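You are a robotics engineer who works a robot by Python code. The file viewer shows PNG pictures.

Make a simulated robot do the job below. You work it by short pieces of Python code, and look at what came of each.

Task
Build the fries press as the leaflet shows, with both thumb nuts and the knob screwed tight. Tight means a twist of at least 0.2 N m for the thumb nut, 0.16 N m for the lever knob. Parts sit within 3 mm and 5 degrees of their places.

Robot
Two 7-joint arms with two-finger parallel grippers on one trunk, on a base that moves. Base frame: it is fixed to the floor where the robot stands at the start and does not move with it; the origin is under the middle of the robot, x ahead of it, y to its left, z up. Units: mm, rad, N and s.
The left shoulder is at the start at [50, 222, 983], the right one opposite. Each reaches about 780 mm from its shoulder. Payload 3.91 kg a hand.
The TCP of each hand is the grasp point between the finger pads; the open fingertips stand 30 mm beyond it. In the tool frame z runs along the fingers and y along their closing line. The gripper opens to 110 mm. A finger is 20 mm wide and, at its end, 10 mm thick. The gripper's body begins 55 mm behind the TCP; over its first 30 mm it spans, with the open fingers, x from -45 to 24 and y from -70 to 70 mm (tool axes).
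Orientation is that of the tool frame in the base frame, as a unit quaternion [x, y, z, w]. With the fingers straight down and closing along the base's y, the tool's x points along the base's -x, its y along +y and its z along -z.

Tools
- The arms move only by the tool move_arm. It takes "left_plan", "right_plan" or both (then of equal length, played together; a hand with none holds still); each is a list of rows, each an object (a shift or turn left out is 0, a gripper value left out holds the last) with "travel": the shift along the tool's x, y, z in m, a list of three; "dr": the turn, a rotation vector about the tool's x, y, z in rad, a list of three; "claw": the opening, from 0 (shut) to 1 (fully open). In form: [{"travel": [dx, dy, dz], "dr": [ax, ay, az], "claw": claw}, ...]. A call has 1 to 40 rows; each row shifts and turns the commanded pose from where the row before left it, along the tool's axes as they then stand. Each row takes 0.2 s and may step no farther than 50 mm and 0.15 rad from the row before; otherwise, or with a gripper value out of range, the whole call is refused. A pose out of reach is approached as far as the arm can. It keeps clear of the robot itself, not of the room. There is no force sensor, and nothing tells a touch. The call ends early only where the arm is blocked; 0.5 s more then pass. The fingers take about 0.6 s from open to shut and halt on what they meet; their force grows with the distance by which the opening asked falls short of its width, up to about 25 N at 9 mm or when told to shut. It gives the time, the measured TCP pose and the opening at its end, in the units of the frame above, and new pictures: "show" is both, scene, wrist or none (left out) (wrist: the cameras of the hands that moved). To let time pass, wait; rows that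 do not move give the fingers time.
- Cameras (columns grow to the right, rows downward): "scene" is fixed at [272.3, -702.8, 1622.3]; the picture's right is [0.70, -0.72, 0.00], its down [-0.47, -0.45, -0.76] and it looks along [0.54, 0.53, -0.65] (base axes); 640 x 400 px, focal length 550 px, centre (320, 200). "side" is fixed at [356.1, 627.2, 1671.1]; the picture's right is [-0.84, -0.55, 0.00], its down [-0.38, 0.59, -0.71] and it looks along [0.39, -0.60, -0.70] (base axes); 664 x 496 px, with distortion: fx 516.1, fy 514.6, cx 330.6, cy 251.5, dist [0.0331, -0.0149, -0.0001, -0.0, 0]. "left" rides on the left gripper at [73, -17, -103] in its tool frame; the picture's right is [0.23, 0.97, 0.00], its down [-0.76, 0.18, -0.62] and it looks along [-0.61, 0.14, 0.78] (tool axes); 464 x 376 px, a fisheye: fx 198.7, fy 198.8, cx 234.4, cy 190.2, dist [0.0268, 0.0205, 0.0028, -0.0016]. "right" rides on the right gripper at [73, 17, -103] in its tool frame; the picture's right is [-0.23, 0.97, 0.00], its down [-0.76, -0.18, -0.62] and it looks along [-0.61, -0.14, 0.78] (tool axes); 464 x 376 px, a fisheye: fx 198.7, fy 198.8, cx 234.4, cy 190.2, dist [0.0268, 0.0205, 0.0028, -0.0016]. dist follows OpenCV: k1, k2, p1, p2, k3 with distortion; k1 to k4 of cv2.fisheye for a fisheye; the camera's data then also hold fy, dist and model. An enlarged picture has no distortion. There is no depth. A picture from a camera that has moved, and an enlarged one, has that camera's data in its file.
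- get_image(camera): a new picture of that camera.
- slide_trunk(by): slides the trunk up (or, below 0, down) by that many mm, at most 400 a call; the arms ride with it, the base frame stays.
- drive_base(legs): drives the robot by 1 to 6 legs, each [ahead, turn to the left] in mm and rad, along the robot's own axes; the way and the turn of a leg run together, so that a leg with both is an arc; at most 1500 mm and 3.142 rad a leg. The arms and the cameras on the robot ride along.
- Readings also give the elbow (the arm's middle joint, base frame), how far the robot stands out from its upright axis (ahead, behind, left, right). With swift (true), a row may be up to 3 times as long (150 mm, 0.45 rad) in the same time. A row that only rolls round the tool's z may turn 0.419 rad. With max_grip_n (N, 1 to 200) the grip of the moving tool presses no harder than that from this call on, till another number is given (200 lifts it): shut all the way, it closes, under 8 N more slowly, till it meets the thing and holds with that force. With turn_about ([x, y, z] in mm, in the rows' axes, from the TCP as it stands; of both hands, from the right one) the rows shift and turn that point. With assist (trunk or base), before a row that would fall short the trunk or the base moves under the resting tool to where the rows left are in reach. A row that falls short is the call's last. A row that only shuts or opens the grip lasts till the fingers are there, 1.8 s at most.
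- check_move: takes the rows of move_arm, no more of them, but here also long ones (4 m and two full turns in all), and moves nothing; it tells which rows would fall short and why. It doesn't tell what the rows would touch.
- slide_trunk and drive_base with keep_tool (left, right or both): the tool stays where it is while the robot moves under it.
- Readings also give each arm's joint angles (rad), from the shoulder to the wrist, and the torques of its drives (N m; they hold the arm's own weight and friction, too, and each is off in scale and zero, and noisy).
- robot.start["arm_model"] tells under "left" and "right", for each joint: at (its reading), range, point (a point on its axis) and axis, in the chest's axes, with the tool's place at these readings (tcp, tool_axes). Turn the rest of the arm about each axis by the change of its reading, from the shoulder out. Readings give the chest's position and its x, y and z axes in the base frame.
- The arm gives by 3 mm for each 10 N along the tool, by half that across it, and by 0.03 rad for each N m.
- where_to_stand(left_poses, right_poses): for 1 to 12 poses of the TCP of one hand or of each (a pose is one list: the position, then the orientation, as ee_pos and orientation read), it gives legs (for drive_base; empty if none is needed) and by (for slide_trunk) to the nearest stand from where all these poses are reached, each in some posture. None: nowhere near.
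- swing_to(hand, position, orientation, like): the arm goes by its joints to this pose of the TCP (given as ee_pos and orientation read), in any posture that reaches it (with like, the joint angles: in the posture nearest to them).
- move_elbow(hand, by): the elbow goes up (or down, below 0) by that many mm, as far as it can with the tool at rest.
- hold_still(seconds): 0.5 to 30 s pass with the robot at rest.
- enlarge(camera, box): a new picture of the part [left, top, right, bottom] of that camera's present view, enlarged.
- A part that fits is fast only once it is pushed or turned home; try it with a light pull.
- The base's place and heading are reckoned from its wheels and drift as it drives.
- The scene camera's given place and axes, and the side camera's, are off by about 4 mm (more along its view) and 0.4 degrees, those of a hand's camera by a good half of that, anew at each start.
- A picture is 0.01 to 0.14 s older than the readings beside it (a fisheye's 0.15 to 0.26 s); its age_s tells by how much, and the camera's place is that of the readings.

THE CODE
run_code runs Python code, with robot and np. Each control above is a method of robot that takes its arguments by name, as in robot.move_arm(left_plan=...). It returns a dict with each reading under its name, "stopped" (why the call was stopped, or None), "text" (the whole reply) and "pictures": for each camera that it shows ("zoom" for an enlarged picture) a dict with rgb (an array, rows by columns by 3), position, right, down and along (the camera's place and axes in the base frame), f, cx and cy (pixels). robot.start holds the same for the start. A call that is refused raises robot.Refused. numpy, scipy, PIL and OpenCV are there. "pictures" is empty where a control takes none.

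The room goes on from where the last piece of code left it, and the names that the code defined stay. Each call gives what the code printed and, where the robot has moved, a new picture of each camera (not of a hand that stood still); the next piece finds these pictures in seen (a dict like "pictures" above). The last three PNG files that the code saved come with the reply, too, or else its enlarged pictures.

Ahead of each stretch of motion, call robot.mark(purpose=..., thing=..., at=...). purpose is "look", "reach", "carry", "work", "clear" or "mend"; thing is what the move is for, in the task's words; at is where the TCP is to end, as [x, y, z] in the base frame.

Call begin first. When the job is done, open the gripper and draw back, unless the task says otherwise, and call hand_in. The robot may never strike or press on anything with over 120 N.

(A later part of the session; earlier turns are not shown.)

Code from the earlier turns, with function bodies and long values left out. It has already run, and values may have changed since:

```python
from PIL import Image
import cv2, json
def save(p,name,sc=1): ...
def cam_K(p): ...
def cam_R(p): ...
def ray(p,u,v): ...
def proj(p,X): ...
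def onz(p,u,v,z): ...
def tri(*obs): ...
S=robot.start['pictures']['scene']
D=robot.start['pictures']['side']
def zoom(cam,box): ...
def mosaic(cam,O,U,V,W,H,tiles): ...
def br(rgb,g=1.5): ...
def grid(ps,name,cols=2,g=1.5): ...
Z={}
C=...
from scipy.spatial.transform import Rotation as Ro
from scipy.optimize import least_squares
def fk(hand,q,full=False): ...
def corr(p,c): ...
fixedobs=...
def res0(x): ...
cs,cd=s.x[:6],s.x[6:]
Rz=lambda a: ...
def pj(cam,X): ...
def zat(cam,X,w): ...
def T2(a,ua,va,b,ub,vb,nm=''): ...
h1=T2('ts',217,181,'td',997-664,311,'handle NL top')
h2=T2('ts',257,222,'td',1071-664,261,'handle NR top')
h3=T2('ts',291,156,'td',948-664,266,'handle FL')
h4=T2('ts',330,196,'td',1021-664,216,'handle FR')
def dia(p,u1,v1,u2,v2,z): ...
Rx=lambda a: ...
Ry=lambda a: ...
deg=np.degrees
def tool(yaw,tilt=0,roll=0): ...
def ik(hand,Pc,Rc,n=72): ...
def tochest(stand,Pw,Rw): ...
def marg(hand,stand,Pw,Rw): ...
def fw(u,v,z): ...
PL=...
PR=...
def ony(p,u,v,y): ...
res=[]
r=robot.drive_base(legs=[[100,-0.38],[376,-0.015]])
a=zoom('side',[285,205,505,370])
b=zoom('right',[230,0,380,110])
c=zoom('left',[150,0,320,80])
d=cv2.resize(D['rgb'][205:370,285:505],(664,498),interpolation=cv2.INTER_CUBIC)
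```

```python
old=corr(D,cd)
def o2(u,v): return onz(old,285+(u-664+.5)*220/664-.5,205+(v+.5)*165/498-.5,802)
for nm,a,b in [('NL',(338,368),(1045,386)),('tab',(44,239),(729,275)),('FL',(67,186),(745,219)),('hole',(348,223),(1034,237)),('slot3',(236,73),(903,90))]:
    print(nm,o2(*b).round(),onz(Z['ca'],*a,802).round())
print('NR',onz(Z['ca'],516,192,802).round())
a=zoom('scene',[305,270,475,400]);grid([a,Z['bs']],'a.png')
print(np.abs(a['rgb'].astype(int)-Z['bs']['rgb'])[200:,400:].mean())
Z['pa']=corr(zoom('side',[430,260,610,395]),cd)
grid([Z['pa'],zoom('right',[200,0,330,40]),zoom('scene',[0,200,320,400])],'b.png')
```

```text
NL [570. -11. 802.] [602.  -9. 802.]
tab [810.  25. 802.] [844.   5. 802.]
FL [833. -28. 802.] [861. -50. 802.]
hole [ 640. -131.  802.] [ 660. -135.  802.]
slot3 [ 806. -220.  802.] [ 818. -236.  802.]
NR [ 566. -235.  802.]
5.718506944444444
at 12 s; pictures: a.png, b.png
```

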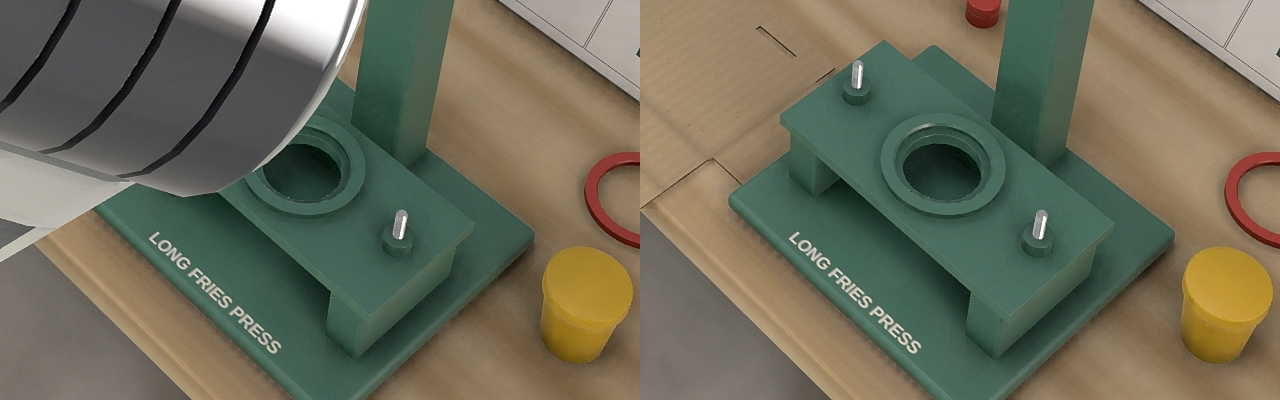

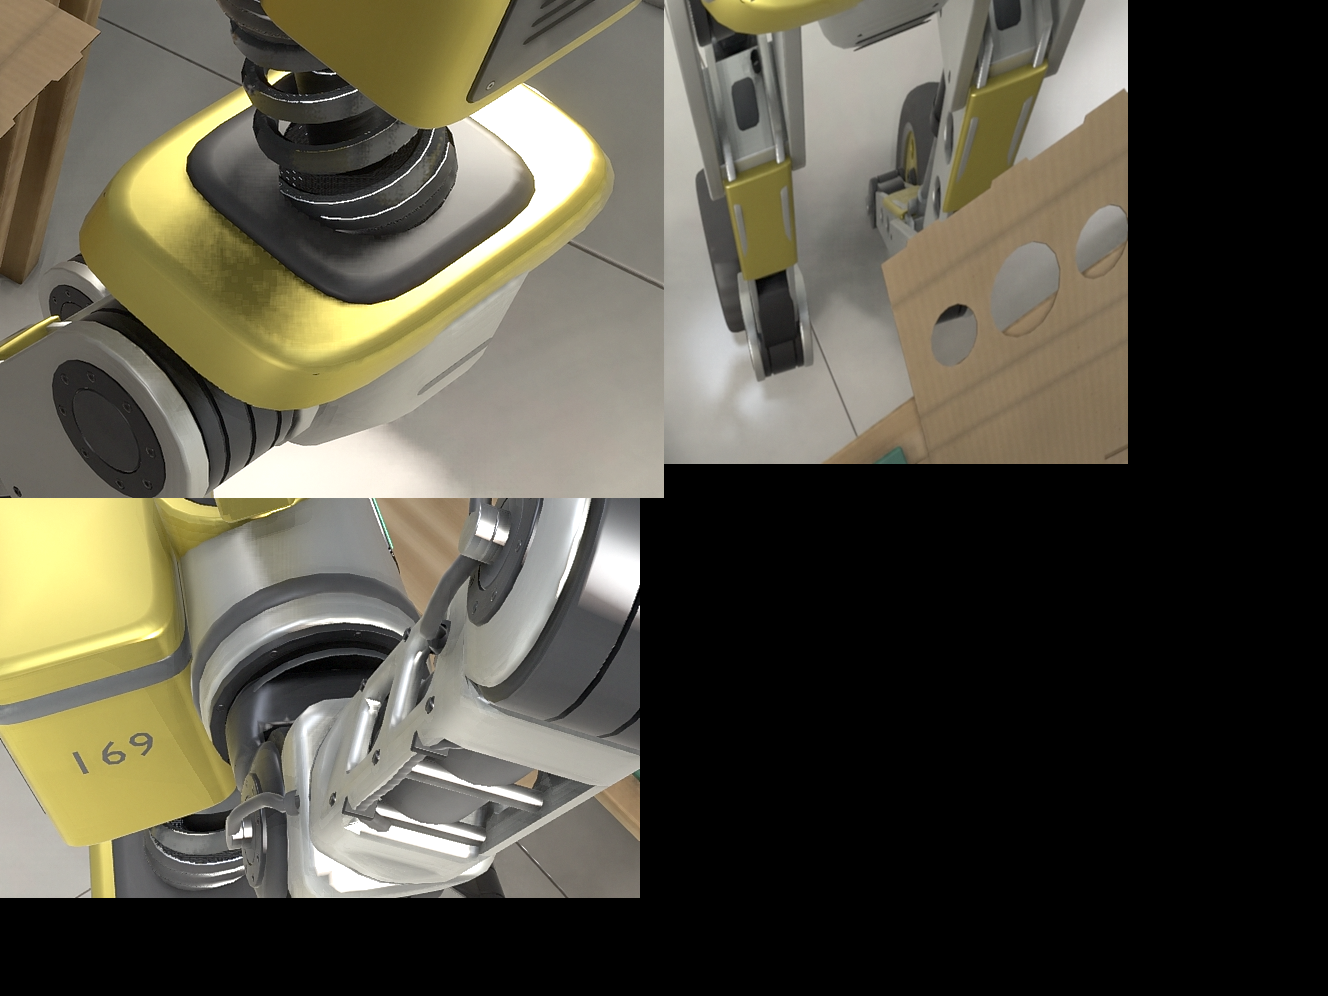

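```python
from PIL import ImageDraw
SZ={'scene':(640,400),'side':(664,496),'left':(464,376),'right':(464,376)}
CC={'scene':cs.copy(),'side':cd.copy(),'left':np.zeros(6),'right':np.zeros(6)}  # hand cams: correction in camera axes
def fix(p,cam=None,c=None):
    cam=cam or p['cam'];raw=p.get('raw',p);c=CC[cam] if c is None else c
    if cam in('scene','side'): q=corr(raw,c)
    else:
        Rc=cam_R(raw).T;q=corr(raw,np.r_[Rc@c[:3],Rc@c[3:]])
    q['raw']=raw;q['cam']=cam;return q
def pic(cam): return fix(robot.get_image(camera=cam)['pictures'][cam],cam)
def look(cam,X,r):
    p=pic(cam);X=np.array(X,float);d=X-p['position'];d/=np.linalg.norm(d)
    a=np.cross(d,p['down']);a/=np.linalg.norm(a);b=np.cross(d,a)
    px=proj(p,[X+r*(np.cos(t)*a+np.sin(t)*b) for t in np.linspace(0,6.28,12)]);W,H=SZ[cam]
    lo=np.maximum(px.min(0),0);hi=np.minimum(px.max(0),[W,H])
    return fix(zoom(cam,[*lo,*hi]),cam)
def marks(p,pts,col=(0,255,255),g=1.5,r=1):
    im=br(p['rgb'],g).copy()
    if len(pts):
        for u,v in proj(p,pts):
            if abs(u)<5000 and abs(v)<5000: cv2.circle(im,(int(round(u)),int(round(v))),r,col,-1)
    return im
def show(ims,name='a.png',cols=2):
    h=max(i.shape[0] for i in ims);w=max(i.shape[1] for i in ims);rows=(len(ims)+cols-1)//cols
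    out=np.zeros((rows*h,min(cols,len(ims))*w,3),np.uint8)
    for k,i in enumerate(ims): out[(k//cols)*h:(k//cols)*h+i.shape[0],(k%cols)*w:(k%cols)*w+i.shape[1]]=i
    Image.fromarray(out).save(name)
Z['L1']=look('left',fw(10,0,880),115);Z['L2']=look('left',[1090,-75,830],100);Z['L3']=look('left',[900,330,810],130)
Z['R1']=look('right',fw(10,0,880),115);Z['R2']=look('right',[1040,-70,830],130);Z['L4']=look('left',[900,60,820],125)
show([marks(Z[k],[]) for k in ['L1','L2','L3','R1','R2','L4']],cols=3)
```

```text
at 12 s; pictures: a.png
```

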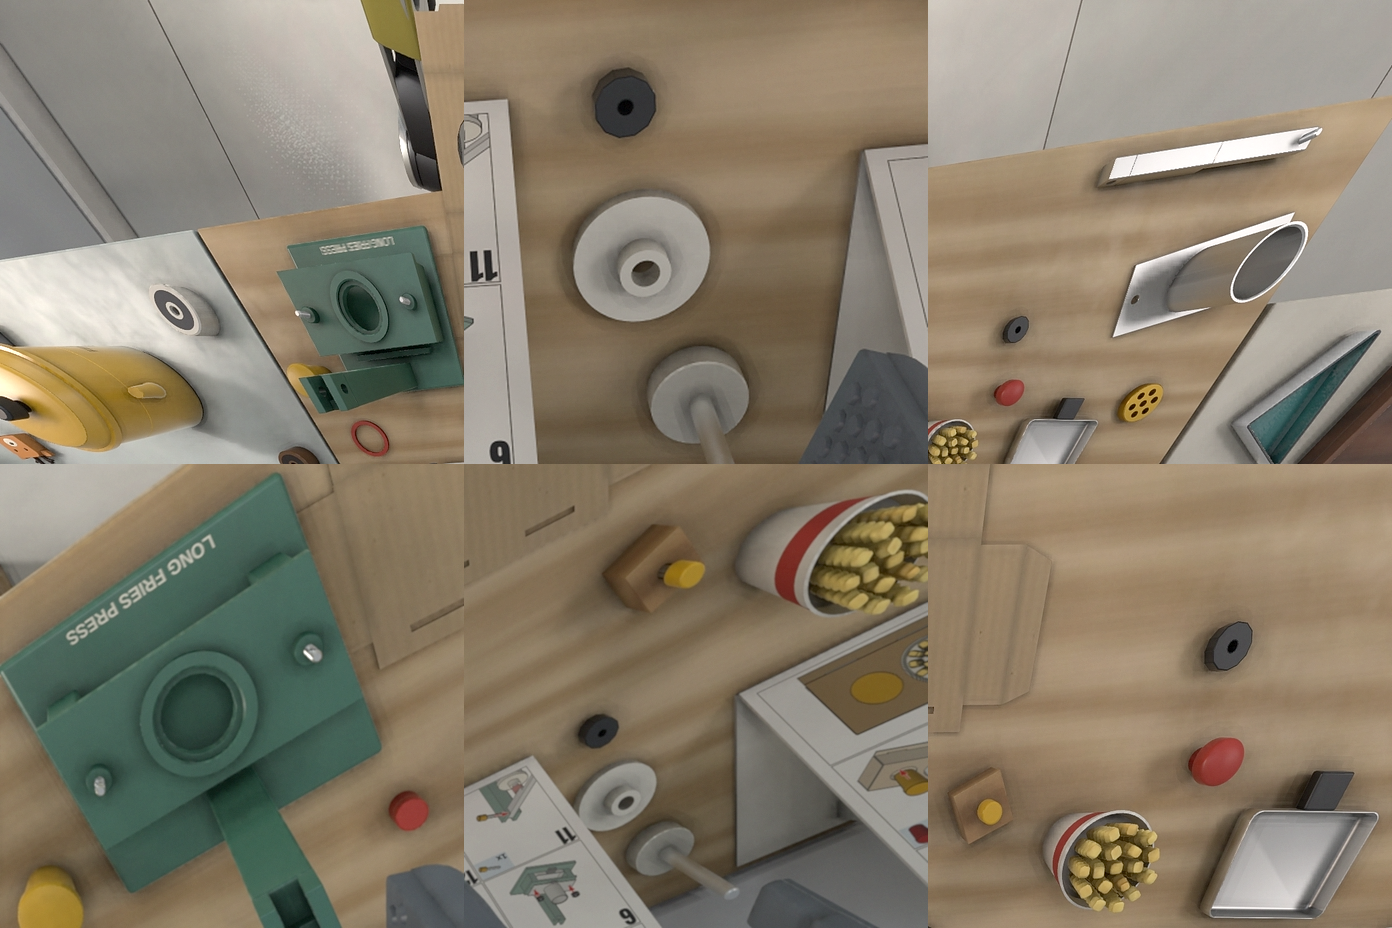

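```python
def rawof(p):
    return p.get('raw',p)
OBS=[]  # (name, cam, rawpic, u, v, sigma_mm)
def camof(k): return 'scene' if Z[k]['rgb'].shape[1]==640 else 'side'
alias={'studL2':'studL','studR2':'studR','deckFL2':'deckFL','deckNL2':'deckNL','deckFR2':'deckFR','deckNR2':'deckNR'}
for k,(a,b) in C.items():
    if k in('deckFL','deckNL','deckFR','deckNR','legRbot','baseNL','baseFL','baseFR'): continue
    for o in (a,b): OBS.append((alias.get(k,k),camof(o[0]),Z[o[0]],o[1],o[2],0.6))
def uncorr(p,c):
    q=dict(p);R=cv2.Rodrigues(np.array(c[3:6],float))[0].T;q['position']=p['position']-c[:3]
    for k in ['right','down','along']: q[k]=R@p[k]
    return q
for nm,a,ua,va,b,ub,vb in [('hNL','ts',217,181,'td',333,311),('hNR','ts',257,222,'td',407,261),('nut1','ns',211,268,'nd',456,299),('pin','qs',324,73,'qd',320,153),('lid','us',301,300,'ud',420,290)]:
    OBS.append((nm,'scene',uncorr(Z[a],cs),ua,va,0.4));OBS.append((nm,'side',uncorr(Z[b],cd),ub,vb,0.4))
def addobs(p,d,off=(0,0),sig=0.6):
    for nm,(u,v) in d.items(): OBS.append((nm,p['cam'],p['raw'],u-off[0],v-off[1],sig))
addobs(Z['L1'],{'studL':(408,300),'studR':(298,313),'deckNR':(277,271),'deckNL':(421,253),'deckFL':(442,341)},sig=1.2)
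addobs(Z['L2'],{'nut2':(626,107),'lid':(646,273)},(464,0),0.5)
addobs(Z['L3'],{'nut1':(1017,330),'die':(1142,402),'plH2':(1135,299),'plB':(1136,264),'plC':(1114,336)},(928,0),1.2)
addobs(Z['R1'],{'studL':(314,655),'studR':(100,788),'deckNL':(309,548),'deckFL':(366,700),'deckNR':(35,729),'cap':(410,812)},(0,464),0.7)
addobs(Z['R2'],{'nut2':(601,733),'lid':(627,803),'plunger':(731,892),'pin':(688,574)},(464,464),0.8)
addobs(Z['L4'],{'nut1':(1233,646),'pin':(990,812),'hNR':(1311,771),'hNL':(1354,771)},(928,464),0.6)
B0=np.array([450,-160,0.])
def withdrift(c,raw0,dr):
    Rd=Rz(dr[2]);pos=B0+Rd@(raw0['position']+c[:3]-B0)+[dr[0],dr[1],0]
    return np.r_[pos-raw0['position'],cv2.Rodrigues(Rd@cv2.Rodrigues(np.array(c[3:]))[0])[0].ravel()]
TOOLOBS=[] # (cam, rawpic, X_world_reported, u, v, sig)
def BA(x0,verbose=True):
    names=sorted({o[0] for o in OBS});ni=np.array([names.index(o[0]) for o in OBS])
    rr=[ray(o[2],o[3],o[4]) for o in OBS];O0=np.array([r[0] for r in rr]);D0=np.array([r[1] for r in rr]);RC=np.array([cam_R(o[2]).T for o in OBS]);sg=np.array([o[5] for o in OBS]);cm=np.array([o[1] for o in OBS])
    def cams(x): return {'scene':withdrift(x[:6],S,x[24:27]),'side':withdrift(x[6:12],D,x[24:27]),'left':x[12:18],'right':x[18:24]}
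    def solve(x):
        cc=cams(x);O=O0.copy();Dd=D0.copy()
        for k,c in cc.items():
            m=cm==k
            if k in('scene','side'): O[m]+=c[:3];Dd[m]=Ro.from_rotvec(c[3:]).apply(D0[m])
            else: O[m]+=RC[m]@c[:3];Dd[m]=Ro.from_rotvec(RC[m]@c[3:]).apply(D0[m])
        M=(np.eye(3)-Dd[:,:,None]*Dd[:,None,:]);w=1/sg**2
        A=np.zeros((len(names),3,3));b=np.zeros((len(names),3));np.add.at(A,ni,M*w[:,None,None]);np.add.at(b,ni,np.einsum('nij,nj->ni',M,O)*w[:,None])
        X=np.linalg.solve(A+1e-9*np.eye(3),b[...,None])[...,0];return X,np.einsum('nij,nj->ni',M,X[ni]-O),cc
    def f(x):
        X,E,cc=solve(x);r=list((E/sg[:,None]).ravel())
        for cam,p,Xk,u,v in fixedobs:
            o,d=ray(corr(p,x[:6] if cam=='scene' else x[6:12]),u,v);r+=list(((Xk-o)-d*((Xk-o)@d))/2.0)
        for cam,p,Xk,u,v,s_ in TOOLOBS:
            o,d=ray(fix(p,cam,cc[cam]),u,v);r+=list(((Xk-o)-d*((Xk-o)@d))/s_)
        for i,(a,b) in enumerate([(3.5,.005),(3.5,.005),(1.8,.003),(1.8,.003)]): r+=list(x[6*i:6*i+3]/a)+list(x[6*i+3:6*i+6]/b)
        r+=[x[24]/10,x[25]/10,x[26]/.03]
        g=lambda n:X[names.index(n)]
        r+=[(g('nut1')[2]-g('nut2')[2])/.4,(g('studL')[2]-g('studR')[2])/.4,(g('plH1')[2]-g('plH2')[2])/.6]
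        return np.array(r)
    s=least_squares(f,x0,x_scale=[1,1,1,.001,.001,.001]*4+[1,1,.001],loss='soft_l1');X,E,cc=solve(s.x)
    if verbose:
        print(s.x.round(4)[:24].reshape(4,6),s.x[24:].round(4));e=np.linalg.norm(E,axis=1);print('rms',np.sqrt((e**2).mean()).round(2),[(OBS[i][0],OBS[i][1],e[i].round(1)) for i in np.where(e>1.3)[0]])
    CC.update(cc);return s.x,dict(zip(names,X))
np.set_printoptions(suppress=True,linewidth=170)
xb,P=BA(np.r_[cs,cd,np.zeros(15)])
for k,X in P.items(): print(k,X.round(1),end='; ')
```

```text
[[ 2.235   1.0645  4.4712  0.0012 -0.0051 -0.0022]
 [-0.6326 -2.3995 -0.6338 -0.002  -0.0005 -0.0022]
 [-1.4337  0.5521 -0.0006 -0.0001  0.0025  0.0008]
 [ 0.9174 -0.2994 -1.3882  0.002   0.0006 -0.0001]] [ 1.3326 -0.7843 -0.006 ]
rms 1.44 [('pin', 'scene', np.float64(1.3)), ('deckFL', 'scene', np.float64(1.3)), ('deckFL', 'side', np.float64(1.4)), ('deckNL', 'side', np.float64(1.3)), ('deckNR', 'scene', np.float64(1.7)), ('legLbot', 'scene', np.float64(1.6)), ('legLbot', 'side', np.float64(1.6)), ('hNR', 'scene', np.float64(1.9)), ('studL', 'left', np.float64(5.0)), ('studR', 'left', np.float64(2.0)), ('deckNR', 'left', np.float64(2.1)), ('deckNL', 'left', np.float64(7.6)), ('deckFL', 'left', np.float64(5.4)), ('plC', 'left', np.float64(2.8)), ('studL', 'right', np.float64(1.3)), ('deckFL', 'right', np.float64(3.0)), ('lid', 'right', np.float64(2.0)), ('hNR', 'left', np.float64(5.5))]
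barreltop [833.3 361.1 873.1]; cap [ 916.2 -301.3  816.9]; deckFL [ 810.6 -303.8  866.9]; deckFR [ 797.2 -475.7  865.5]; deckNL [ 726.3 -296.7  865.2]; deckNR [ 713.9 -470.4  865.7]; die [966.2 365.4 810.9]; fLtBi [ 855.7 -385.3 1012. ]; fLtBo [ 855.9 -377.  1013.6]; fLtFi [ 823.1 -382.8 1012.6]; fLtFo [ 823.7 -374.5 1013.4]; fRtBi [ 854.6 -402.3 1013. ]; fRtBo [ 854.  -410.1 1012.1]; fRtFi [ 822.  -399.5 1013.1]; fRtFo [ 821.6 -408.3 1012.4]; hNL [943.5 266.3 819.4]; hNR [938.8 239.1 817.2]; knob [915.2 146.6 833.6]; legLbot [ 727.5 -324.1  811.4]; levstud [740.9 385.2 829. ]; lid [1103.5  -90.8  821. ]; nut1 [844.4 143.4 816.4]; nut2 [1025.4  -94.8  816.3]; pin [915.3 -40.2 857.6]; plA [791.6 436.7 802.6]; plB [806.2 278.6 803.1]; plC [874.7 285.  801.9]; plH1 [827.3 428.  803.7]; plH2 [839.3 294.7 804. ]; plunger [1183.2  -65.9  903.2]; seat [ 761.1 -387.2  870.5]; studL [ 766.5 -319.4  894. ]; studR [ 756.6 -453.5  894.1];
at 12 s; pictures: none, as the robot has not moved
```

```python
def crop(p,pts,X,half,sc,g=1.5):
    u,v=proj(p,X)[0];M=np.array([[sc,0,half*sc-u*sc],[0,sc,half*sc-v*sc]])
    im=cv2.warpAffine(br(p['rgb'],g),M,(int(2*half*sc),int(2*half*sc)),flags=cv2.INTER_CUBIC)
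    for a,b in proj(p,pts):
        x,y=M@[a,b,1]
        if abs(x)<5000 and abs(y)<5000: cv2.drawMarker(im,(int(round(x)),int(round(y))),(0,255,255),cv2.MARKER_CROSS,7,1)
    return im
pts=list(P.values())
print({k:v for k,v in Z['L1'].items() if k not in('rgb','raw')})
show([crop(fix(Z['L1']),pts,P['seat'],110,2.5),crop(fix(Z['L4']),pts,P['knob'],150,1.83),crop(fix(Z['R1']),pts,P['seat'],200,1.37),crop(fix(Z['L3']),pts,P['plH2'],150,1.83)])
```

```text
{'position': array([ 838.3, -152.6, 1327.6]), 'right': array([0.1695, 0.9856, 0.0006]), 'down': array([ 0.7713, -0.133 ,  0.6224]), 'along': array([ 0.6135, -0.105 , -0.7826]), 'f': 255.5, 'cx': 547.8, 'cy': 547.8, 'age_s': 0.233, 'cam': 'left'}
at 12 s; pictures: a.png
```

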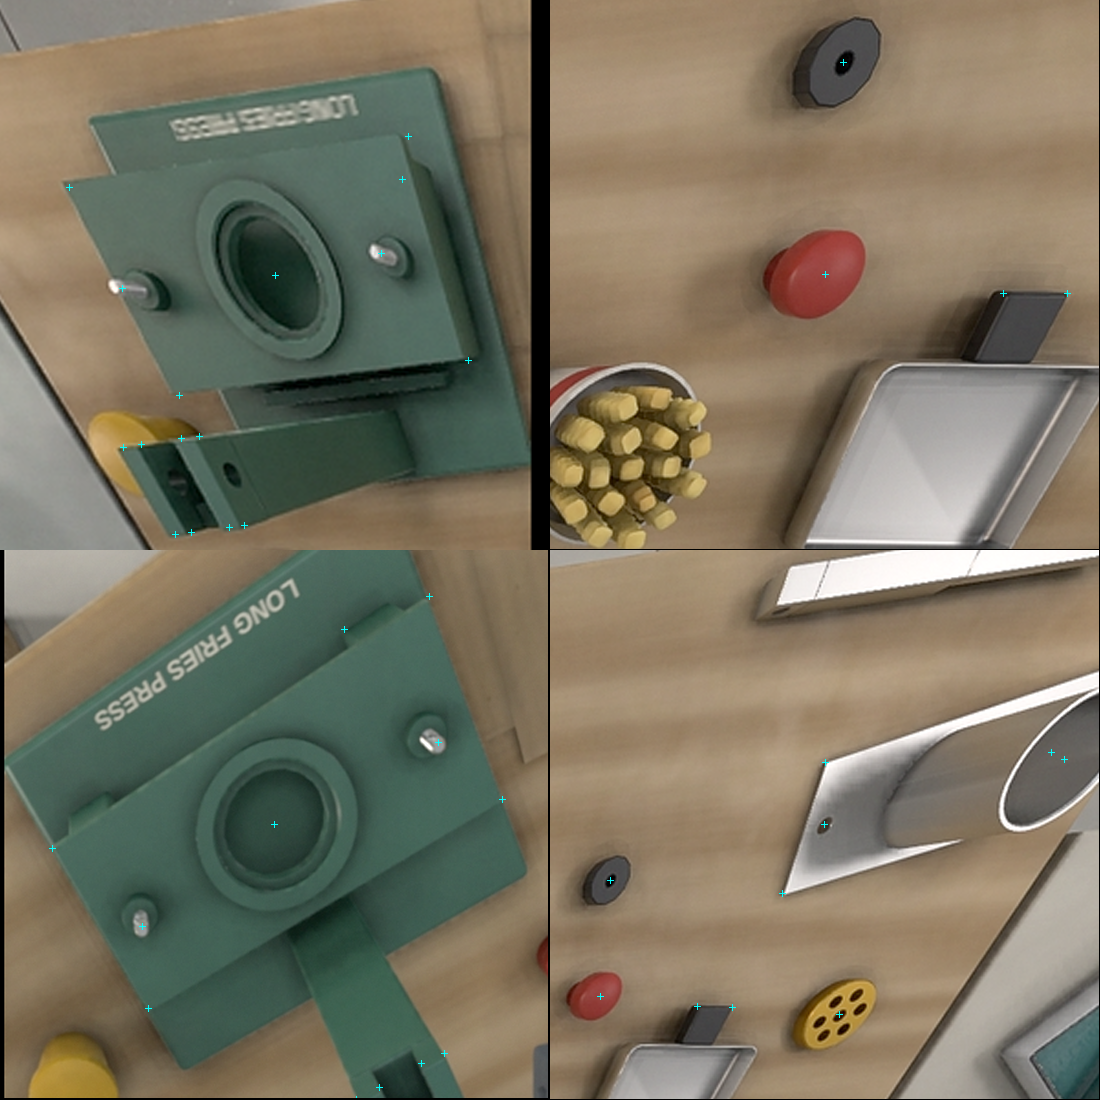

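```python
bad={('studL','left'),('studR','left'),('deckNR','left'),('deckNL','left'),('deckFL','left'),('plC','left'),('deckFL','right'),('hNR','left'),('lid','right')}
OBS[:]=[o for o in OBS if (o[0],o[1]) not in bad]
import inspect
def fix(p,cam=None,c=None):
    cam=cam or p['cam'];raw=p.get('raw',p);c=CC[cam] if c is None else c
    if cam in('scene','side'): q=corr(raw,c)
    else:
        Rc=raw.get('Rc0',cam_R(raw).T);q=corr(raw,np.r_[Rc@c[:3],Rc@c[3:]])
    q['raw']=raw;q['cam']=cam;return q
def virt(p,X,r,N=500,up=None):
    "virtual pinhole looking straight at X, half-width r mm"
    raw=p['raw'];p=fix(p);X=np.array(X,float);d=X-p['position'];L=np.linalg.norm(d);d/=L
    if up is None: up=np.array([0,0,1.]) if p['cam'] in('scene','side') else np.array(p['down'])
    a=np.cross(d,up);a/=np.linalg.norm(a);b=np.cross(d,a);f=N/2/(r/L)
    uu,vv=np.meshgrid(np.arange(N),np.arange(N));dirs=d+((uu-N/2)/f).reshape(-1,1)*a+((vv-N/2)/f).reshape(-1,1)*b
    px=proj(p,p['position']+dirs*100).reshape(N,N,2).astype(np.float32)
    im=cv2.remap(p['rgb'],px[...,0],px[...,1],cv2.INTER_CUBIC)
    Rb=cam_R(raw).T@np.linalg.inv(cam_R(p).T)
    q={'rgb':im,'position':raw['position'],'right':Rb@a,'down':Rb@b,'along':Rb@d,'f':f,'cx':N/2,'cy':N/2,'Rc0':raw.get('Rc0',cam_R(raw).T)}
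    return fix(q,p['cam'])
def view(cam,X,r,N=500,up=None): return virt(look(cam,X,r*1.15),X,r,N,up)
def mk(p,pts=(),g=1.5,lines=()):
    im=br(p['rgb'],g).copy()
    for ln in lines:
        cv2.polylines(im,[np.clip(proj(p,ln)*16,-1e6,1e6).round().astype(np.int32)],False,(0,255,255),1,cv2.LINE_AA,4)
    if len(pts):
        for u,v in proj(p,pts):
            if abs(u)<5000 and abs(v)<5000: cv2.drawMarker(im,(int(round(u)),int(round(v))),(255,0,255),cv2.MARKER_CROSS,7,1)
    return im
LAST=r
def pose(hand,r=None):
    r=r or LAST;return np.array(r[hand+'_ee_pos'],float),Ro.from_quat(r[hand+'_orientation']).as_matrix()
def tpose(p):
    "tool pose from a hand picture (finer than the rounded quaternion)"
    return pose(p['cam'])
Pl,Rl=pose('left');Pr,Rr=pose('right')
print(LAST['left_orientation'],LAST['left_ee_pos'])
def ontool(p,u,v,hand,ax,val):
    Pt,Rt=pose(hand);o,d=ray(p,u,v);o=Rt.T@(o-Pt);d=Rt.T@d;return (o+d*(val-o[ax])/d[ax]).round(1)
Lp=pic('left')
for uv in [(90,196),(66,236),(366,235),(383,273),(33,305),(407,345)]: print(uv,ontool(Lp,*uv,'left',0,24))
a=view('right',Pl+[0,0,70],130,600,up=[0,0,1]);b=view('left',Pr+[0,0,60],130,600,up=[0,0,1]);c=view('side',Pl+[0,0,60],130,600)
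def box(Pt,Rt,x0,x1,y0,y1,z0,z1):
    c=lambda x,y,z:Pt+Rt@np.array([x,y,z],float)
    return [[c(x0,y0,z),c(x1,y0,z),c(x1,y1,z),c(x0,y1,z),c(x0,y0,z)] for z in(z0,z1)]+[[c(x,y,z0),c(x,y,z1)] for x in(x0,x1) for y in (y0,y1)]
ln=box(Pl,Rl,-45,24,-70,70,-85,-55)
show([mk(a,lines=ln),mk(c,lines=ln)])
```

```text
[0.198, 0.98, 0.0, -0.001] [911.0, -164.3, 1224.8]
(90, 196) [ 24.  -58.  -59.9]
(66, 236) [ 24.  -56.7 -77.1]
(366, 235) [ 24.   51.7 -57.3]
(383, 273) [ 24.   50.4 -76.7]
(33, 305) [ 24.  -55.1 -98. ]
(407, 345) [  24.    47.5 -104.3]
at 12 s; pictures: a.png
```

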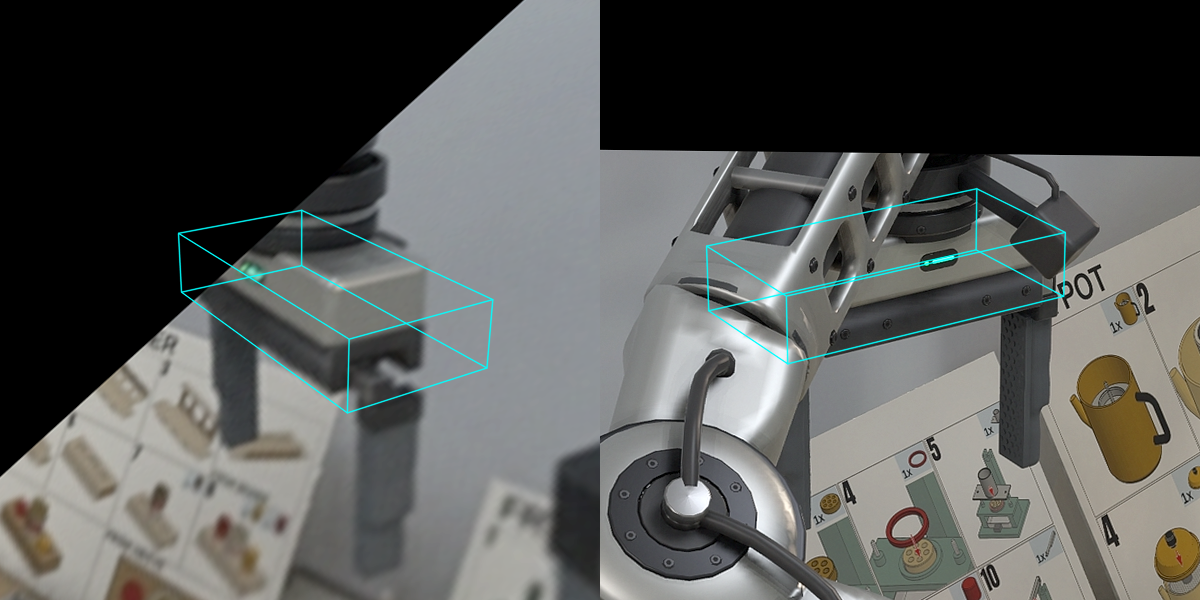

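```python
src=inspect.getsource if False else None
# BA with virtual cameras: use physical axes for the hand-camera correction
def BA(x0,verbose=True,thr=1.2):
    names=sorted({o[0] for o in OBS});ni=np.array([names.index(o[0]) for o in OBS])
    rr=[ray(o[2],o[3],o[4]) for o in OBS];O0=np.array([r[0] for r in rr]);D0=np.array([r[1] for r in rr]);RC=np.array([o[2].get('Rc0',cam_R(o[2]).T) for o in OBS]);sg=np.array([o[5] for o in OBS]);cm=np.array([o[1] for o in OBS])
    def cams(x): return {'scene':withdrift(x[:6],S,x[24:27]),'side':withdrift(x[6:12],D,x[24:27]),'left':x[12:18],'right':x[18:24]}
    def solve(x):
        cc=cams(x);O=O0.copy();Dd=D0.copy()
        for k,c in cc.items():
            m=cm==k
            if k in('scene','side'): O[m]+=c[:3];Dd[m]=Ro.from_rotvec(c[3:]).apply(D0[m])
            else: O[m]+=RC[m]@c[:3];Dd[m]=Ro.from_rotvec(RC[m]@c[3:]).apply(D0[m])
        M=(np.eye(3)-Dd[:,:,None]*Dd[:,None,:]);w=1/sg**2
        A=np.zeros((len(names),3,3));b=np.zeros((len(names),3));np.add.at(A,ni,M*w[:,None,None]);np.add.at(b,ni,np.einsum('nij,nj->ni',M,O)*w[:,None])
        X=np.linalg.solve(A+1e-9*np.eye(3),b[...,None])[...,0];return X,np.einsum('nij,nj->ni',M,X[ni]-O),cc
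    def f(x):
        X,E,cc=solve(x);r=list((E/sg[:,None]).ravel())
        for cam,p,Xk,u,v in fixedobs:
            o,d=ray(corr(p,x[:6] if cam=='scene' else x[6:12]),u,v);r+=list(((Xk-o)-d*((Xk-o)@d))/2.0)
        for cam,p,Xk,u,v,s_ in TOOLOBS:
            o,d=ray(fix(p,cam,cc[cam]),u,v);r+=list(((Xk-o)-d*((Xk-o)@d))/s_)
        for i,(a,b) in enumerate([(3.5,.005),(3.5,.005),(1.8,.003),(1.8,.003)]): r+=list(x[6*i:6*i+3]/a)+list(x[6*i+3:6*i+6]/b)
        r+=[x[24]/10,x[25]/10,x[26]/.03]
        g=lambda n:X[names.index(n)]
        r+=[(g('nut1')[2]-g('nut2')[2])/.4,(g('studL')[2]-g('studR')[2])/.4,(g('plH1')[2]-g('plH2')[2])/.6]
        return np.array(r)
    s=least_squares(f,x0,x_scale=[1,1,1,.001,.001,.001]*4+[1,1,.001],loss='soft_l1');X,E,cc=solve(s.x)
    if verbose:
        print(s.x.round(4)[:24].reshape(4,6),s.x[24:].round(4));e=np.linalg.norm(E,axis=1);print('rms',np.sqrt((e**2).mean()).round(2),[(OBS[i][0],OBS[i][1],float(e[i].round(1))) for i in np.where(e>thr)[0]])
    CC.update(cc);return s.x,dict(zip(names,X))
xb,P=BA(xb)
for k in ['studL','studR','hNL','hNR','die','nut1','nut2','cap','pin','lid','plunger']: print(k,P[k].round(1),end='; ')
from scipy.ndimage import gaussian_filter1d
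from scipy.spatial.transform import Slerp
def traj(P0,R0,keys,n=None,sig=0.7):
    "keys: (P,R,speed mm/row[,claw]); returns poses per row and claws"
    Ps=[np.array(P0,float)];Rs=[R0];ts=[0];cl=[None]
    for k in keys:
        Pk=np.array(k[0],float);Rk=Rs[-1] if k[1] is None else k[1];sp=k[2] if len(k)>2 else 44
        ang=Ro.from_matrix(Rs[-1].T@Rk).magnitude()
        ts.append(ts[-1]+max(np.linalg.norm(Pk-Ps[-1])/sp,ang/0.135,0.05));Ps.append(Pk);Rs.append(Rk);cl.append(k[3] if len(k)>3 else None)
    ts=np.array(ts);pad=1.6*sig;T=ts[-1]+2*pad;N=max(int(np.ceil(T)),n or 1)
    tt=np.arange(-6*sig-.1,ts[-1]+6*sig+.1,0.02);tc=np.clip(tt,0,ts[-1])
    Pd=np.stack([np.interp(tc,ts,np.array(Ps)[:,i]) for i in range(3)],1);q=Slerp(ts,Ro.from_matrix(Rs))(tc).as_quat()
    for i in range(1,len(q)):
        if q[i]@q[i-1]<0:q[i]*=-1
    if sig>0: Pd=gaussian_filter1d(Pd,sig/0.02,axis=0,mode='nearest');q=gaussian_filter1d(q,sig/0.02,axis=0,mode='nearest')
    out=[]
    for j in range(1,N+1):
        t=-pad+T*j/N;i=min(np.searchsorted(tt,t),len(tt)-1);seg=min(max(np.searchsorted(ts,t),1),len(ts)-1)
        c=next((cl[s] for s in range(seg,0,-1) if cl[s] is not None),None)
        out.append((Pd[i],Ro.from_quat(q[i]).as_matrix(),c) if j<N else (Ps[-1],Rs[-1],c))
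    return out
def rows_of(P0,R0,tr):
    rows=[];Pp,Rp=np.array(P0,float),R0
    for Pk,Rk,c in tr:
        row={'travel':(Rp.T@(Pk-Pp)/1000).tolist(),'dr':Ro.from_matrix(Rp.T@Rk).as_rotvec().tolist()}
        if c is not None: row['claw']=float(np.clip(c/110,0,1))
        rows.append(row);Pp,Rp=Pk,Rk
    return rows
CMD={h:pose(h) for h in('left','right')}
def plan(left=None,right=None,sig=0.7):
    ks={h:k for h,k in(('left',left),('right',right)) if k}
    n=max(len(traj(*CMD[h],k,sig=sig)) for h,k in ks.items())
    trs={h:traj(*CMD[h],k,n,sig) for h,k in ks.items()}
    return {h+'_plan':rows_of(*CMD[h],t) for h,t in trs.items()},trs
def report(r,hands):
    for h in hands:
        Pm,Rm=pose(h,r);print(h,'at',Pm,'err',(Pm-CMD[h][0]).round(1),'rot err',deg(Ro.from_matrix(Rm@CMD[h][1].T).as_rotvec()).round(2),'gap',r[h+'_finger_gap'],'\n  q',r[h+'_joint angles'],'elbow',r[h+'_elbow'],'tq',r[h+'_joint torques'])
    print('t',r['time'],'stopped',r['stopped'],'chest',r['chest position'])
    if r['stopped']: print(r['text'][:600])
def go(left=None,right=None,sig=0.7,quiet=False,**kw):
    global LAST
    pl,trs=plan(left,right,sig);n=len(next(iter(pl.values())))
    for i in range(0,n,40):
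        LAST=robot.move_arm(**{k:v[i:i+40] for k,v in pl.items()},**kw)
        if LAST['stopped']: break
    for h,t in trs.items(): CMD[h]=(t[-1][0],t[-1][1])
    if not quiet or LAST['stopped']: report(LAST,trs)
    if LAST['stopped']:
        for h in trs: CMD[h]=pose(h)
        raise RuntimeError('stopped')
    return LAST
def chk(left=None,right=None,sig=0.7):
    pl,trs=plan(left,right,sig);r=robot.check_move(**{k:v[:40] for k,v in pl.items()});print(len(next(iter(pl.values()))),'rows:',r['text'][:700]);return r
def grip(hand,mm,**kw):
    global LAST
    LAST=robot.move_arm(**{hand+'_plan':[{'claw':mm/110}]},**kw);print(hand,'gap',LAST[hand+'_finger_gap'],'pos',LAST[hand+'_ee_pos'],LAST['stopped']);return LAST
def old2new(X):
    "point measured with the first calibration -> present frame"
    a=proj(corr(S,cs),X)[0];b=proj(corr(D,cd),X)[0];return tri((fix(S,'scene'),*a),(fix(D,'side'),*b))[0]
H=old2new((h1+h2+h3+h4)/4);print('handle',H.round(1),'ring',old2new([923.5,-515,805]).round(1))
KL=[([915,20,1100],tool(-17),44,55),([H[0]-8,H[1]-25,935],tool(-10),44),([H[0]-2,H[1],900],tool(-10),30)]
KR=[([800,-570,1075],tool(20),44,90)]
r=chk(KL,KR);print(r.keys())
```

```text
[[ 3.0515  1.019   4.0213  0.0017 -0.0043 -0.0018]
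 [ 0.0693 -1.9158  0.3162 -0.0019  0.0009 -0.0025]
 [-0.5855  0.0604  0.295  -0.0002 -0.0002  0.0007]
 [ 0.4235  0.0858 -1.1548  0.0009  0.0012 -0.0007]] [ 1.9447 -2.0077 -0.0058]
rms 0.55 [('pin', 'scene', 1.3), ('deckNR', 'scene', 1.5), ('legLbot', 'scene', 1.7), ('legLbot', 'side', 1.7), ('die', 'left', 1.3)]
studL [ 766.7 -320.7  894.3]; studR [ 757.1 -454.3  894. ]; hNL [943.8 265.4 819. ]; hNR [938.8 239.4 818.4]; die [966.5 364.6 810.4]; nut1 [844.7 142.5 816.2]; nut2 [1025.4  -95.5  816.2]; cap [ 916.5 -302.2  816.8]; pin [915.5 -41.1 857.4]; lid [1103.5  -91.6  820.6]; plunger [1183.5  -66.6  902.9]; handle [954.4 250.1 818.1] ring [ 922.  -519.2  804.8]
15 rows: left hand would fall short: row 15 (row 15: joint 7 at its end (1 is at the shoulder); short by 8.0 mm and 0.0 rad; another posture of the arm reaches the last pose; with assist the robot looks for a place from which the rows are in reach)
right hand would fall short: row 13, 14, 15 (row 13: joint 6, 7 at its end (1 is at the shoulder); short by 9.0 mm and 0.017 rad; another posture of the arm reaches the last pose; with assist the robot looks for a place from which the rows are in reach)
dict_keys(['stopped', 'text', 'left hand would fall short', 'right hand would fall short', 'pictures'])
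at 12 s; pictures: scene, side
```

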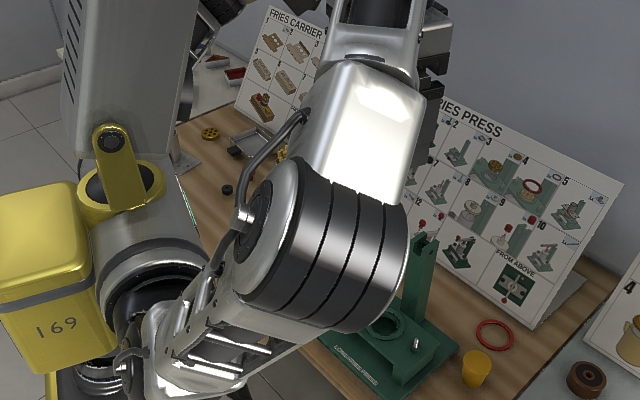

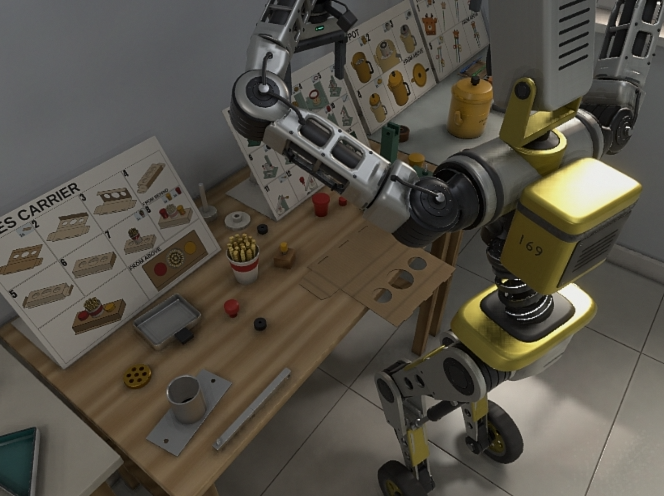

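```python
def chestT(r=None):
    r=r or LAST;return np.array(r['chest position'],float),np.array(r['chest axes'],float).T
def ikw(hand,Pw,Rw,branch=-1,n=72):
    c,Rc=chestT();Q,m,E=ik(hand,Rc.T@(np.array(Pw,float)-c),Rc.T@Rw,n)
    k=(Q[:,5]*branch>0)&(Q[:,1]<1.57) if branch else np.ones(len(Q),bool)
    return Q[k],m[k],E[k]@Rc.T+c
F0=(P['studL']+P['studR'])/2*[1,1,0];PH=float(deg(np.arctan2(-(P['studL']-P['studR'])[0],(P['studL']-P['studR'])[1])));print(F0,PH)
def info(hand,nm,Pw,Rw,branch=-1):
    Q,m,E=ikw(hand,Pw,Rw,branch)
    if not len(m): print(nm,'none');return
    i=m.argmax();print(nm,'m%.2f'%m[i],Q[i].round(2),'elb',E[i].round(),'elbz range',E[:,2].min().round(),E[:,2].max().round());return Q[i]
PL['trpre']=(fw(-155,0,856),tool(PH))
for k,v in PL.items(): info('left',k,*v)
for k,v in PR.items(): info('right',k,*v)
qL=info('left','hover',[H[0]-2,H[1],900],tool(-10));qR=info('right','hover',[800,-570,1075],tool(20))
```

```text
[ 761.89978721 -387.54702719    0.        ] -4.128607195732046
tray m0.62 [ 1.52  0.24  1.94  1.52 -1.54 -1.21 -1.54] elb [ 874.   -4. 1130.] elbz range 924.0 1265.0
trpre m0.19 [ 1.02 -0.21 -1.55  1.7   1.04 -1.76  2.18] elb [ 772. -144. 1002.] elbz range 948.0 1202.0
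trin m0.34 [ 1.17 -0.06 -1.57  1.59  1.17 -1.6   1.98] elb [ 815. -115. 1038.] elbz range 936.0 1244.0
die m0.71 [-0.38  1.43  0.1   1.01  1.61 -1.26  0.15] elb [ 697.  297. 1110.] elbz range 966.0 1203.0
bar m0.71 [ 1.6   0.56  1.85  1.63 -1.58 -1.27 -1.7 ] elb [ 869.   92. 1156.] elbz range 964.0 1302.0
lev m0.43 [ 2.05  0.7   2.06  2.08 -1.53 -0.7   2.35] elb [ 839.  139. 1243.] elbz range 926.0 1304.0
n2 m0.75 [ 1.42  0.81 -1.76  1.38  1.52 -1.26  0.99] elb [ 857.  127. 1115.] elbz range 923.0 1214.0
lid m0.90 [ 0.64  0.81 -0.82  1.61  0.45 -1.1   0.92] elb [786. 162. 988.] elbz range 882.0 1200.0
plg m1.09 [ 1.14  0.92 -1.29  1.39  0.73 -0.89  0.92] elb [ 832.  163. 1076.] elbz range 928.0 1226.0
seat m0.40 [ 1.39  0.   -1.57  1.51  1.39 -1.56  1.85] elb [ 840. -106. 1098.] elbz range 985.0 1292.0
nutR m0.16 [ 1.41 -0.24 -1.55  1.16  1.4  -1.57  1.73] elb [ 803. -166. 1107.] elbz range 1006.0 1232.0
plgin m0.35 [ 1.41  0.17 -1.29  2.16  0.82 -1.61  1.19] elb [ 861.  -60. 1109.] elbz range 961.0 1422.0
levin m0.40 [ 1.77  0.   -1.57  1.51  1.77 -1.58  1.85] elb [ 839. -106. 1213.] elbz range 1104.0 1364.0
knob m0.29 [ 1.92 -0.11 -1.58  1.68  1.91 -1.48  2.11] elb [ 812. -130. 1254.] elbz range 1116.0 1391.0
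ring m0.55 [ 1.48  0.25 -1.94  0.85  1.77 -1.21  0.19] elb [ 653. -547. 1118.] elbz range 986.0 1167.0
cap m0.34 [ 1.29 -0.06 -1.59  0.99  1.34 -1.42  0.67] elb [ 683. -459. 1072.] elbz range 969.0 1186.0
capin m0.55 [ 2.05  0.51 -1.96  1.96  1.92 -1.3   0.99] elb [ 579. -596. 1271.] elbz range 1095.0 1385.0
pin m0.15 [ 0.98 -0.25 -1.59  1.34  0.4  -0.87  0.8 ] elb [ 659. -390.  995.] elbz range 914.0 1126.0
pinin m0.62 [ 1.42  0.73 -1.35  1.46  2.18 -1.39 -1.24] elb [ 548. -645. 1123.] elbz range 989.0 1243.0
hover m0.62 [ 1.74  0.22  1.92  1.58 -1.75 -1.19 -1.52] elb [ 872.   -7. 1195.] elbz range 990.0 1308.0
hover m0.49 [ 2.16  0.73 -2.08  1.53  2.   -1.51 -0.07] elb [ 518. -632. 1275.] elbz range 1151.0 1342.0
at 12 s; pictures: none, as the robot has not moved
```

```python
def quadpts(a,b,c,d,s=6):
    a,b,c,d=[np.array(x,float) for x in(a,b,c,d)];n=int(np.linalg.norm(b-a)/s)+2;m=int(np.linalg.norm(d-a)/s)+2
    u,v=np.meshgrid(np.linspace(0,1,n),np.linspace(0,1,m));u=u.reshape(-1,1);v=v.reshape(-1,1)
    return (a*(1-u)+b*u)*(1-v)+(d*(1-u)+c*u)*v
def cylpts(c,r,z0,z1,s=4):
    t=np.linspace(0,2*np.pi,int(2*np.pi*r/s)+4);o=[np.c_[c[0]+r*np.cos(t),c[1]+r*np.sin(t),np.full(len(t),z)] for z in np.linspace(z0,z1,int((z1-z0)/s)+2)]
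    o+=[np.c_[c[0]+q*np.cos(t),c[1]+q*np.sin(t),np.full(len(t),z1)] for q in np.arange(0,r,s*1.5)];return np.concatenate(o)
def fbox(u0,u1,v0,v1,z0,z1,s=3):
    c=lambda u,v,z:fw(u,v,z)
    return np.concatenate([quadpts(c(u0,v0,z1),c(u1,v0,z1),c(u1,v1,z1),c(u0,v1,z1),s)]+[quadpts(c(*a,z0),c(*b,z0),c(*b,z1),c(*a,z1),s) for a,b in[((u0,v0),(u1,v0)),((u1,v0),(u1,v1)),((u1,v1),(u0,v1)),((u0,v1),(u0,v0))]])
o2n=lambda X:old2new(X)
OB={'table':quadpts([718,478,800],[650,-596,800],[1226,-630,800],[1290,440,800],12),
'card':quadpts([603,-12,802],[566,-239,802],[826,-280,802],[863,-54,802],12),
'press':quadpts(o2n([1019.5,-142.6,800]),o2n([981.7,-559.7,800]),o2n([1127,-572.4,1064]),o2n([1166.2,-156.4,1065])),
'pressfoot':quadpts(o2n([1019.5,-142.6,803]),o2n([1207,-157,803]),o2n([1207,-300,803]),o2n([1019,-300,803])),
'carrier':quadpts(o2n([1066,19,800]),o2n([1099,439,800]),o2n([1250,428,1065]),o2n([1213,6,1065])),
'fries':cylpts(o2n([957,49,900]),44,800,914),'redcup':cylpts(o2n([943,-233,846]),25,800,848),'yelcup':cylpts(o2n([821.5,-531.5,847]),27,800,849),
'post':fbox(61,94,-17,17,812,1014),'deck':fbox(-42,42,-87,87,812,866,5),'base':fbox(-75,100,-95,95,800,812,6),
'studs':np.concatenate([cylpts(fw(0,v,0),3,876,894,3) for v in(-67,67)]+[cylpts(fw(0,v,0),8,866,876,3) for v in(-67,67)]),
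'barrel':cylpts(P['barreltop'],26,800,874),'plunger':np.concatenate([cylpts(P['plunger'],6,800,904),cylpts(P['plunger'],23,800,818)]),'lid':cylpts(P['lid'],32,800,809),
'pin':np.concatenate([cylpts(P['pin'],8,829,858),cylpts(P['pin'],28,800,829)]),'knob':cylpts(P['knob'],16,800,834),'nut1':cylpts(P['nut1'],13,800,817),'nut2':cylpts(P['nut2'],13,800,817),'cap':cylpts(P['cap'],11,800,817)}
def gboxes(hand,gap):
    s=-1 if hand=='left' else 1;g=gap/2
    return {'f+':([-10,g,5],[10,g+10,30]),'f-':([-10,-g-10,5],[10,-g,30]),'F+':([-11,g,-42],[11,g+15,5]),'F-':([-11,-g-15,-42],[11,-g,5]),
      'm+':([-14,g-2,-60],[14,g+16,-42]),'m-':([-14,-g-16,-60],[14,-g+2,-42]),'body':([-24,-58,-105],[24,58,-55]),'dark':([-45,-30,-112],[-24,30,-66]),'cam':([55,17*s-20,-135],[98,17*s+20,-88]),'camarm':([24,17*s-10,-150],[70,17*s+10,-115])}
def segd(X,a,b):
    ab=b-a;t=np.clip((X-a)@ab/(ab@ab),0,1);return np.linalg.norm(X-a-t[:,None]*ab,axis=1)
def clear(hand,Pt,Rt,gap,elbow=None,skip=(),top=3):
    out=[];W=Pt-190*Rt[:,2];c,Rc=chestT();sh=c+Rc@np.array([50,222*(1 if hand=='left' else -1),0])
    for nm,X in OB.items():
        if nm in skip: continue
        Xt=(X-Pt)@Rt;best=(1e9,'')
        near=Xt[np.linalg.norm(Xt+[0,0,60],axis=1)<220]
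        if len(near):
            for bn,(lo,hi) in gboxes(hand,gap).items():
                dd=np.maximum(np.array(lo)-near,near-np.array(hi));d=(np.linalg.norm(np.maximum(dd,0),axis=1)+np.minimum(dd.max(1),0)).min();best=min(best,(d,bn))
        best=min(best,(segd(X,Pt-135*Rt[:,2],W).min()-42,'wrist'))
        if elbow is not None:
            best=min(best,(segd(X,W,elbow).min()-48,'fore'),(segd(X,elbow,sh).min()-58,'upper'))
        out.append((round(float(best[0]),1),nm,best[1]))
    return sorted(out)[:top]
def simswing(hand,q1,gap):
    q0=np.array(LAST[hand+'_joint angles']);c,Rc=chestT()
    for t in np.linspace(0,1,9):
        Pq,Rq,pts,_=fk(hand,q0+(q1-q0)*t,True);Pw=c+Rc@Pq;print(round(t,2),Pw.round(),(Rc@Rq)[:,2].round(2),clear(hand,Pw,Rc@Rq,gap,c+Rc@pts[3],top=2))
def nearest(hand,Pw,Rw,like,branch=-1):
    Q,m,E=ikw(hand,Pw,Rw,branch,180);i=(np.abs(Q-like)**2).sum(1).argmin();return Q[i],m[i],E[i]
HL=np.array([H[0]-5,H[1],930]);qL,m,E=nearest('left',HL,tool(-10),[1.4,1.2,-1.5,1.58,1.5,-1.3,0.1]);print(qL.round(2),m,E.round());simswing('left',qL,110)
HR=np.array([800,-570,1075.]);qR,m,E=nearest('right',HR,tool(20),[2.16,.73,-2.08,1.53,2.,-1.51,-.07]);print(qR.round(2),m,E.round());simswing('right',qR,110)
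```

```text
[-0.11  1.05  0.59  1.61  1.02 -1.99 -0.04] 0.02116987227977818 [ 682.  269. 1013.]
0.0 [ 912. -165. 1224.] [ 0.  0. -1.] [(296.0, 'card', 'upper'), (306.9, 'fries', 'upper')]
0.12 [ 884. -257. 1234.] [-0.34 -0.61 -0.72] [(255.3, 'fries', 'upper'), (296.0, 'card', 'upper')]
0.25 [ 911. -280. 1310.] [-0.38 -0.92 -0.06] [(196.3, 'fries', 'upper'), (270.9, 'knob', 'upper')]
0.38 [1015. -218. 1362.] [ 0.03 -0.87  0.5 ] [(150.0, 'fries', 'upper'), (214.6, 'knob', 'upper')]
0.5 [1139.  -98. 1323.] [ 0.61 -0.55  0.58] [(130.0, 'fries', 'upper'), (174.0, 'knob', 'upper')]
0.62 [1205.   38. 1200.] [ 0.97 -0.18  0.18] [(65.5, 'carrier', 'F-'), (131.7, 'fries', 'fore')]
0.75 [1179.  147. 1056.] [ 0.92  0.04 -0.4 ] [(-0.6, 'carrier', 'f-'), (133.4, 'barrel', 'upper')]
0.88 [1080.  215.  956.] [ 0.53  0.08 -0.84] [(43.3, 'carrier', 'f+'), (97.4, 'fries', 'm-')]
1.0 [949. 250. 930.] [ 0.  0. -1.] [(72.0, 'knob', 'f-'), (92.4, 'fries', 'F-')]
[ 2.16  0.73 -2.08  1.53  2.   -1.51 -0.07] 0.4850980073419935 [ 518. -632. 1275.]
0.0 [ 661. -424. 1349.] [-0. -0. -1.] [(354.1, 'card', 'upper'), (367.2, 'deck', 'upper')]
0.12 [ 712. -349. 1352.] [ 0.12  0.51 -0.85] [(354.1, 'card', 'upper'), (367.2, 'deck', 'upper')]
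0.25 [ 764. -306. 1400.] [ 0.26  0.85 -0.45] [(354.1, 'card', 'upper'), (367.2, 'deck', 'upper')]
0.38 [ 831. -324. 1452.] [ 0.5   0.87 -0.01] [(354.1, 'card', 'upper'), (367.2, 'deck', 'upper')]
0.5 [ 906. -398. 1460.] [0.79 0.58 0.21] [(354.1, 'card', 'upper'), (367.2, 'deck', 'upper')]
0.62 [ 959. -493. 1397.] [0.98 0.17 0.07] [(342.7, 'post', 'fore'), (354.1, 'card', 'upper')]
0.75 [ 961. -566. 1278.] [ 0.93 -0.13 -0.36] [(299.2, 'post', 'wrist'), (350.0, 'press', 'wrist')]
0.88 [ 901. -589. 1152.] [ 0.56 -0.17 -0.81] [(250.6, 'post', 'wrist'), (317.8, 'press', 'wrist')]
1.0 [ 800. -570. 1075.] [ 0. -0. -1.] [(106.8, 'post', 'f+'), (295.9, 'studs', 'wrist')]
at 12 s; pictures: none, as the robot has not moved
```

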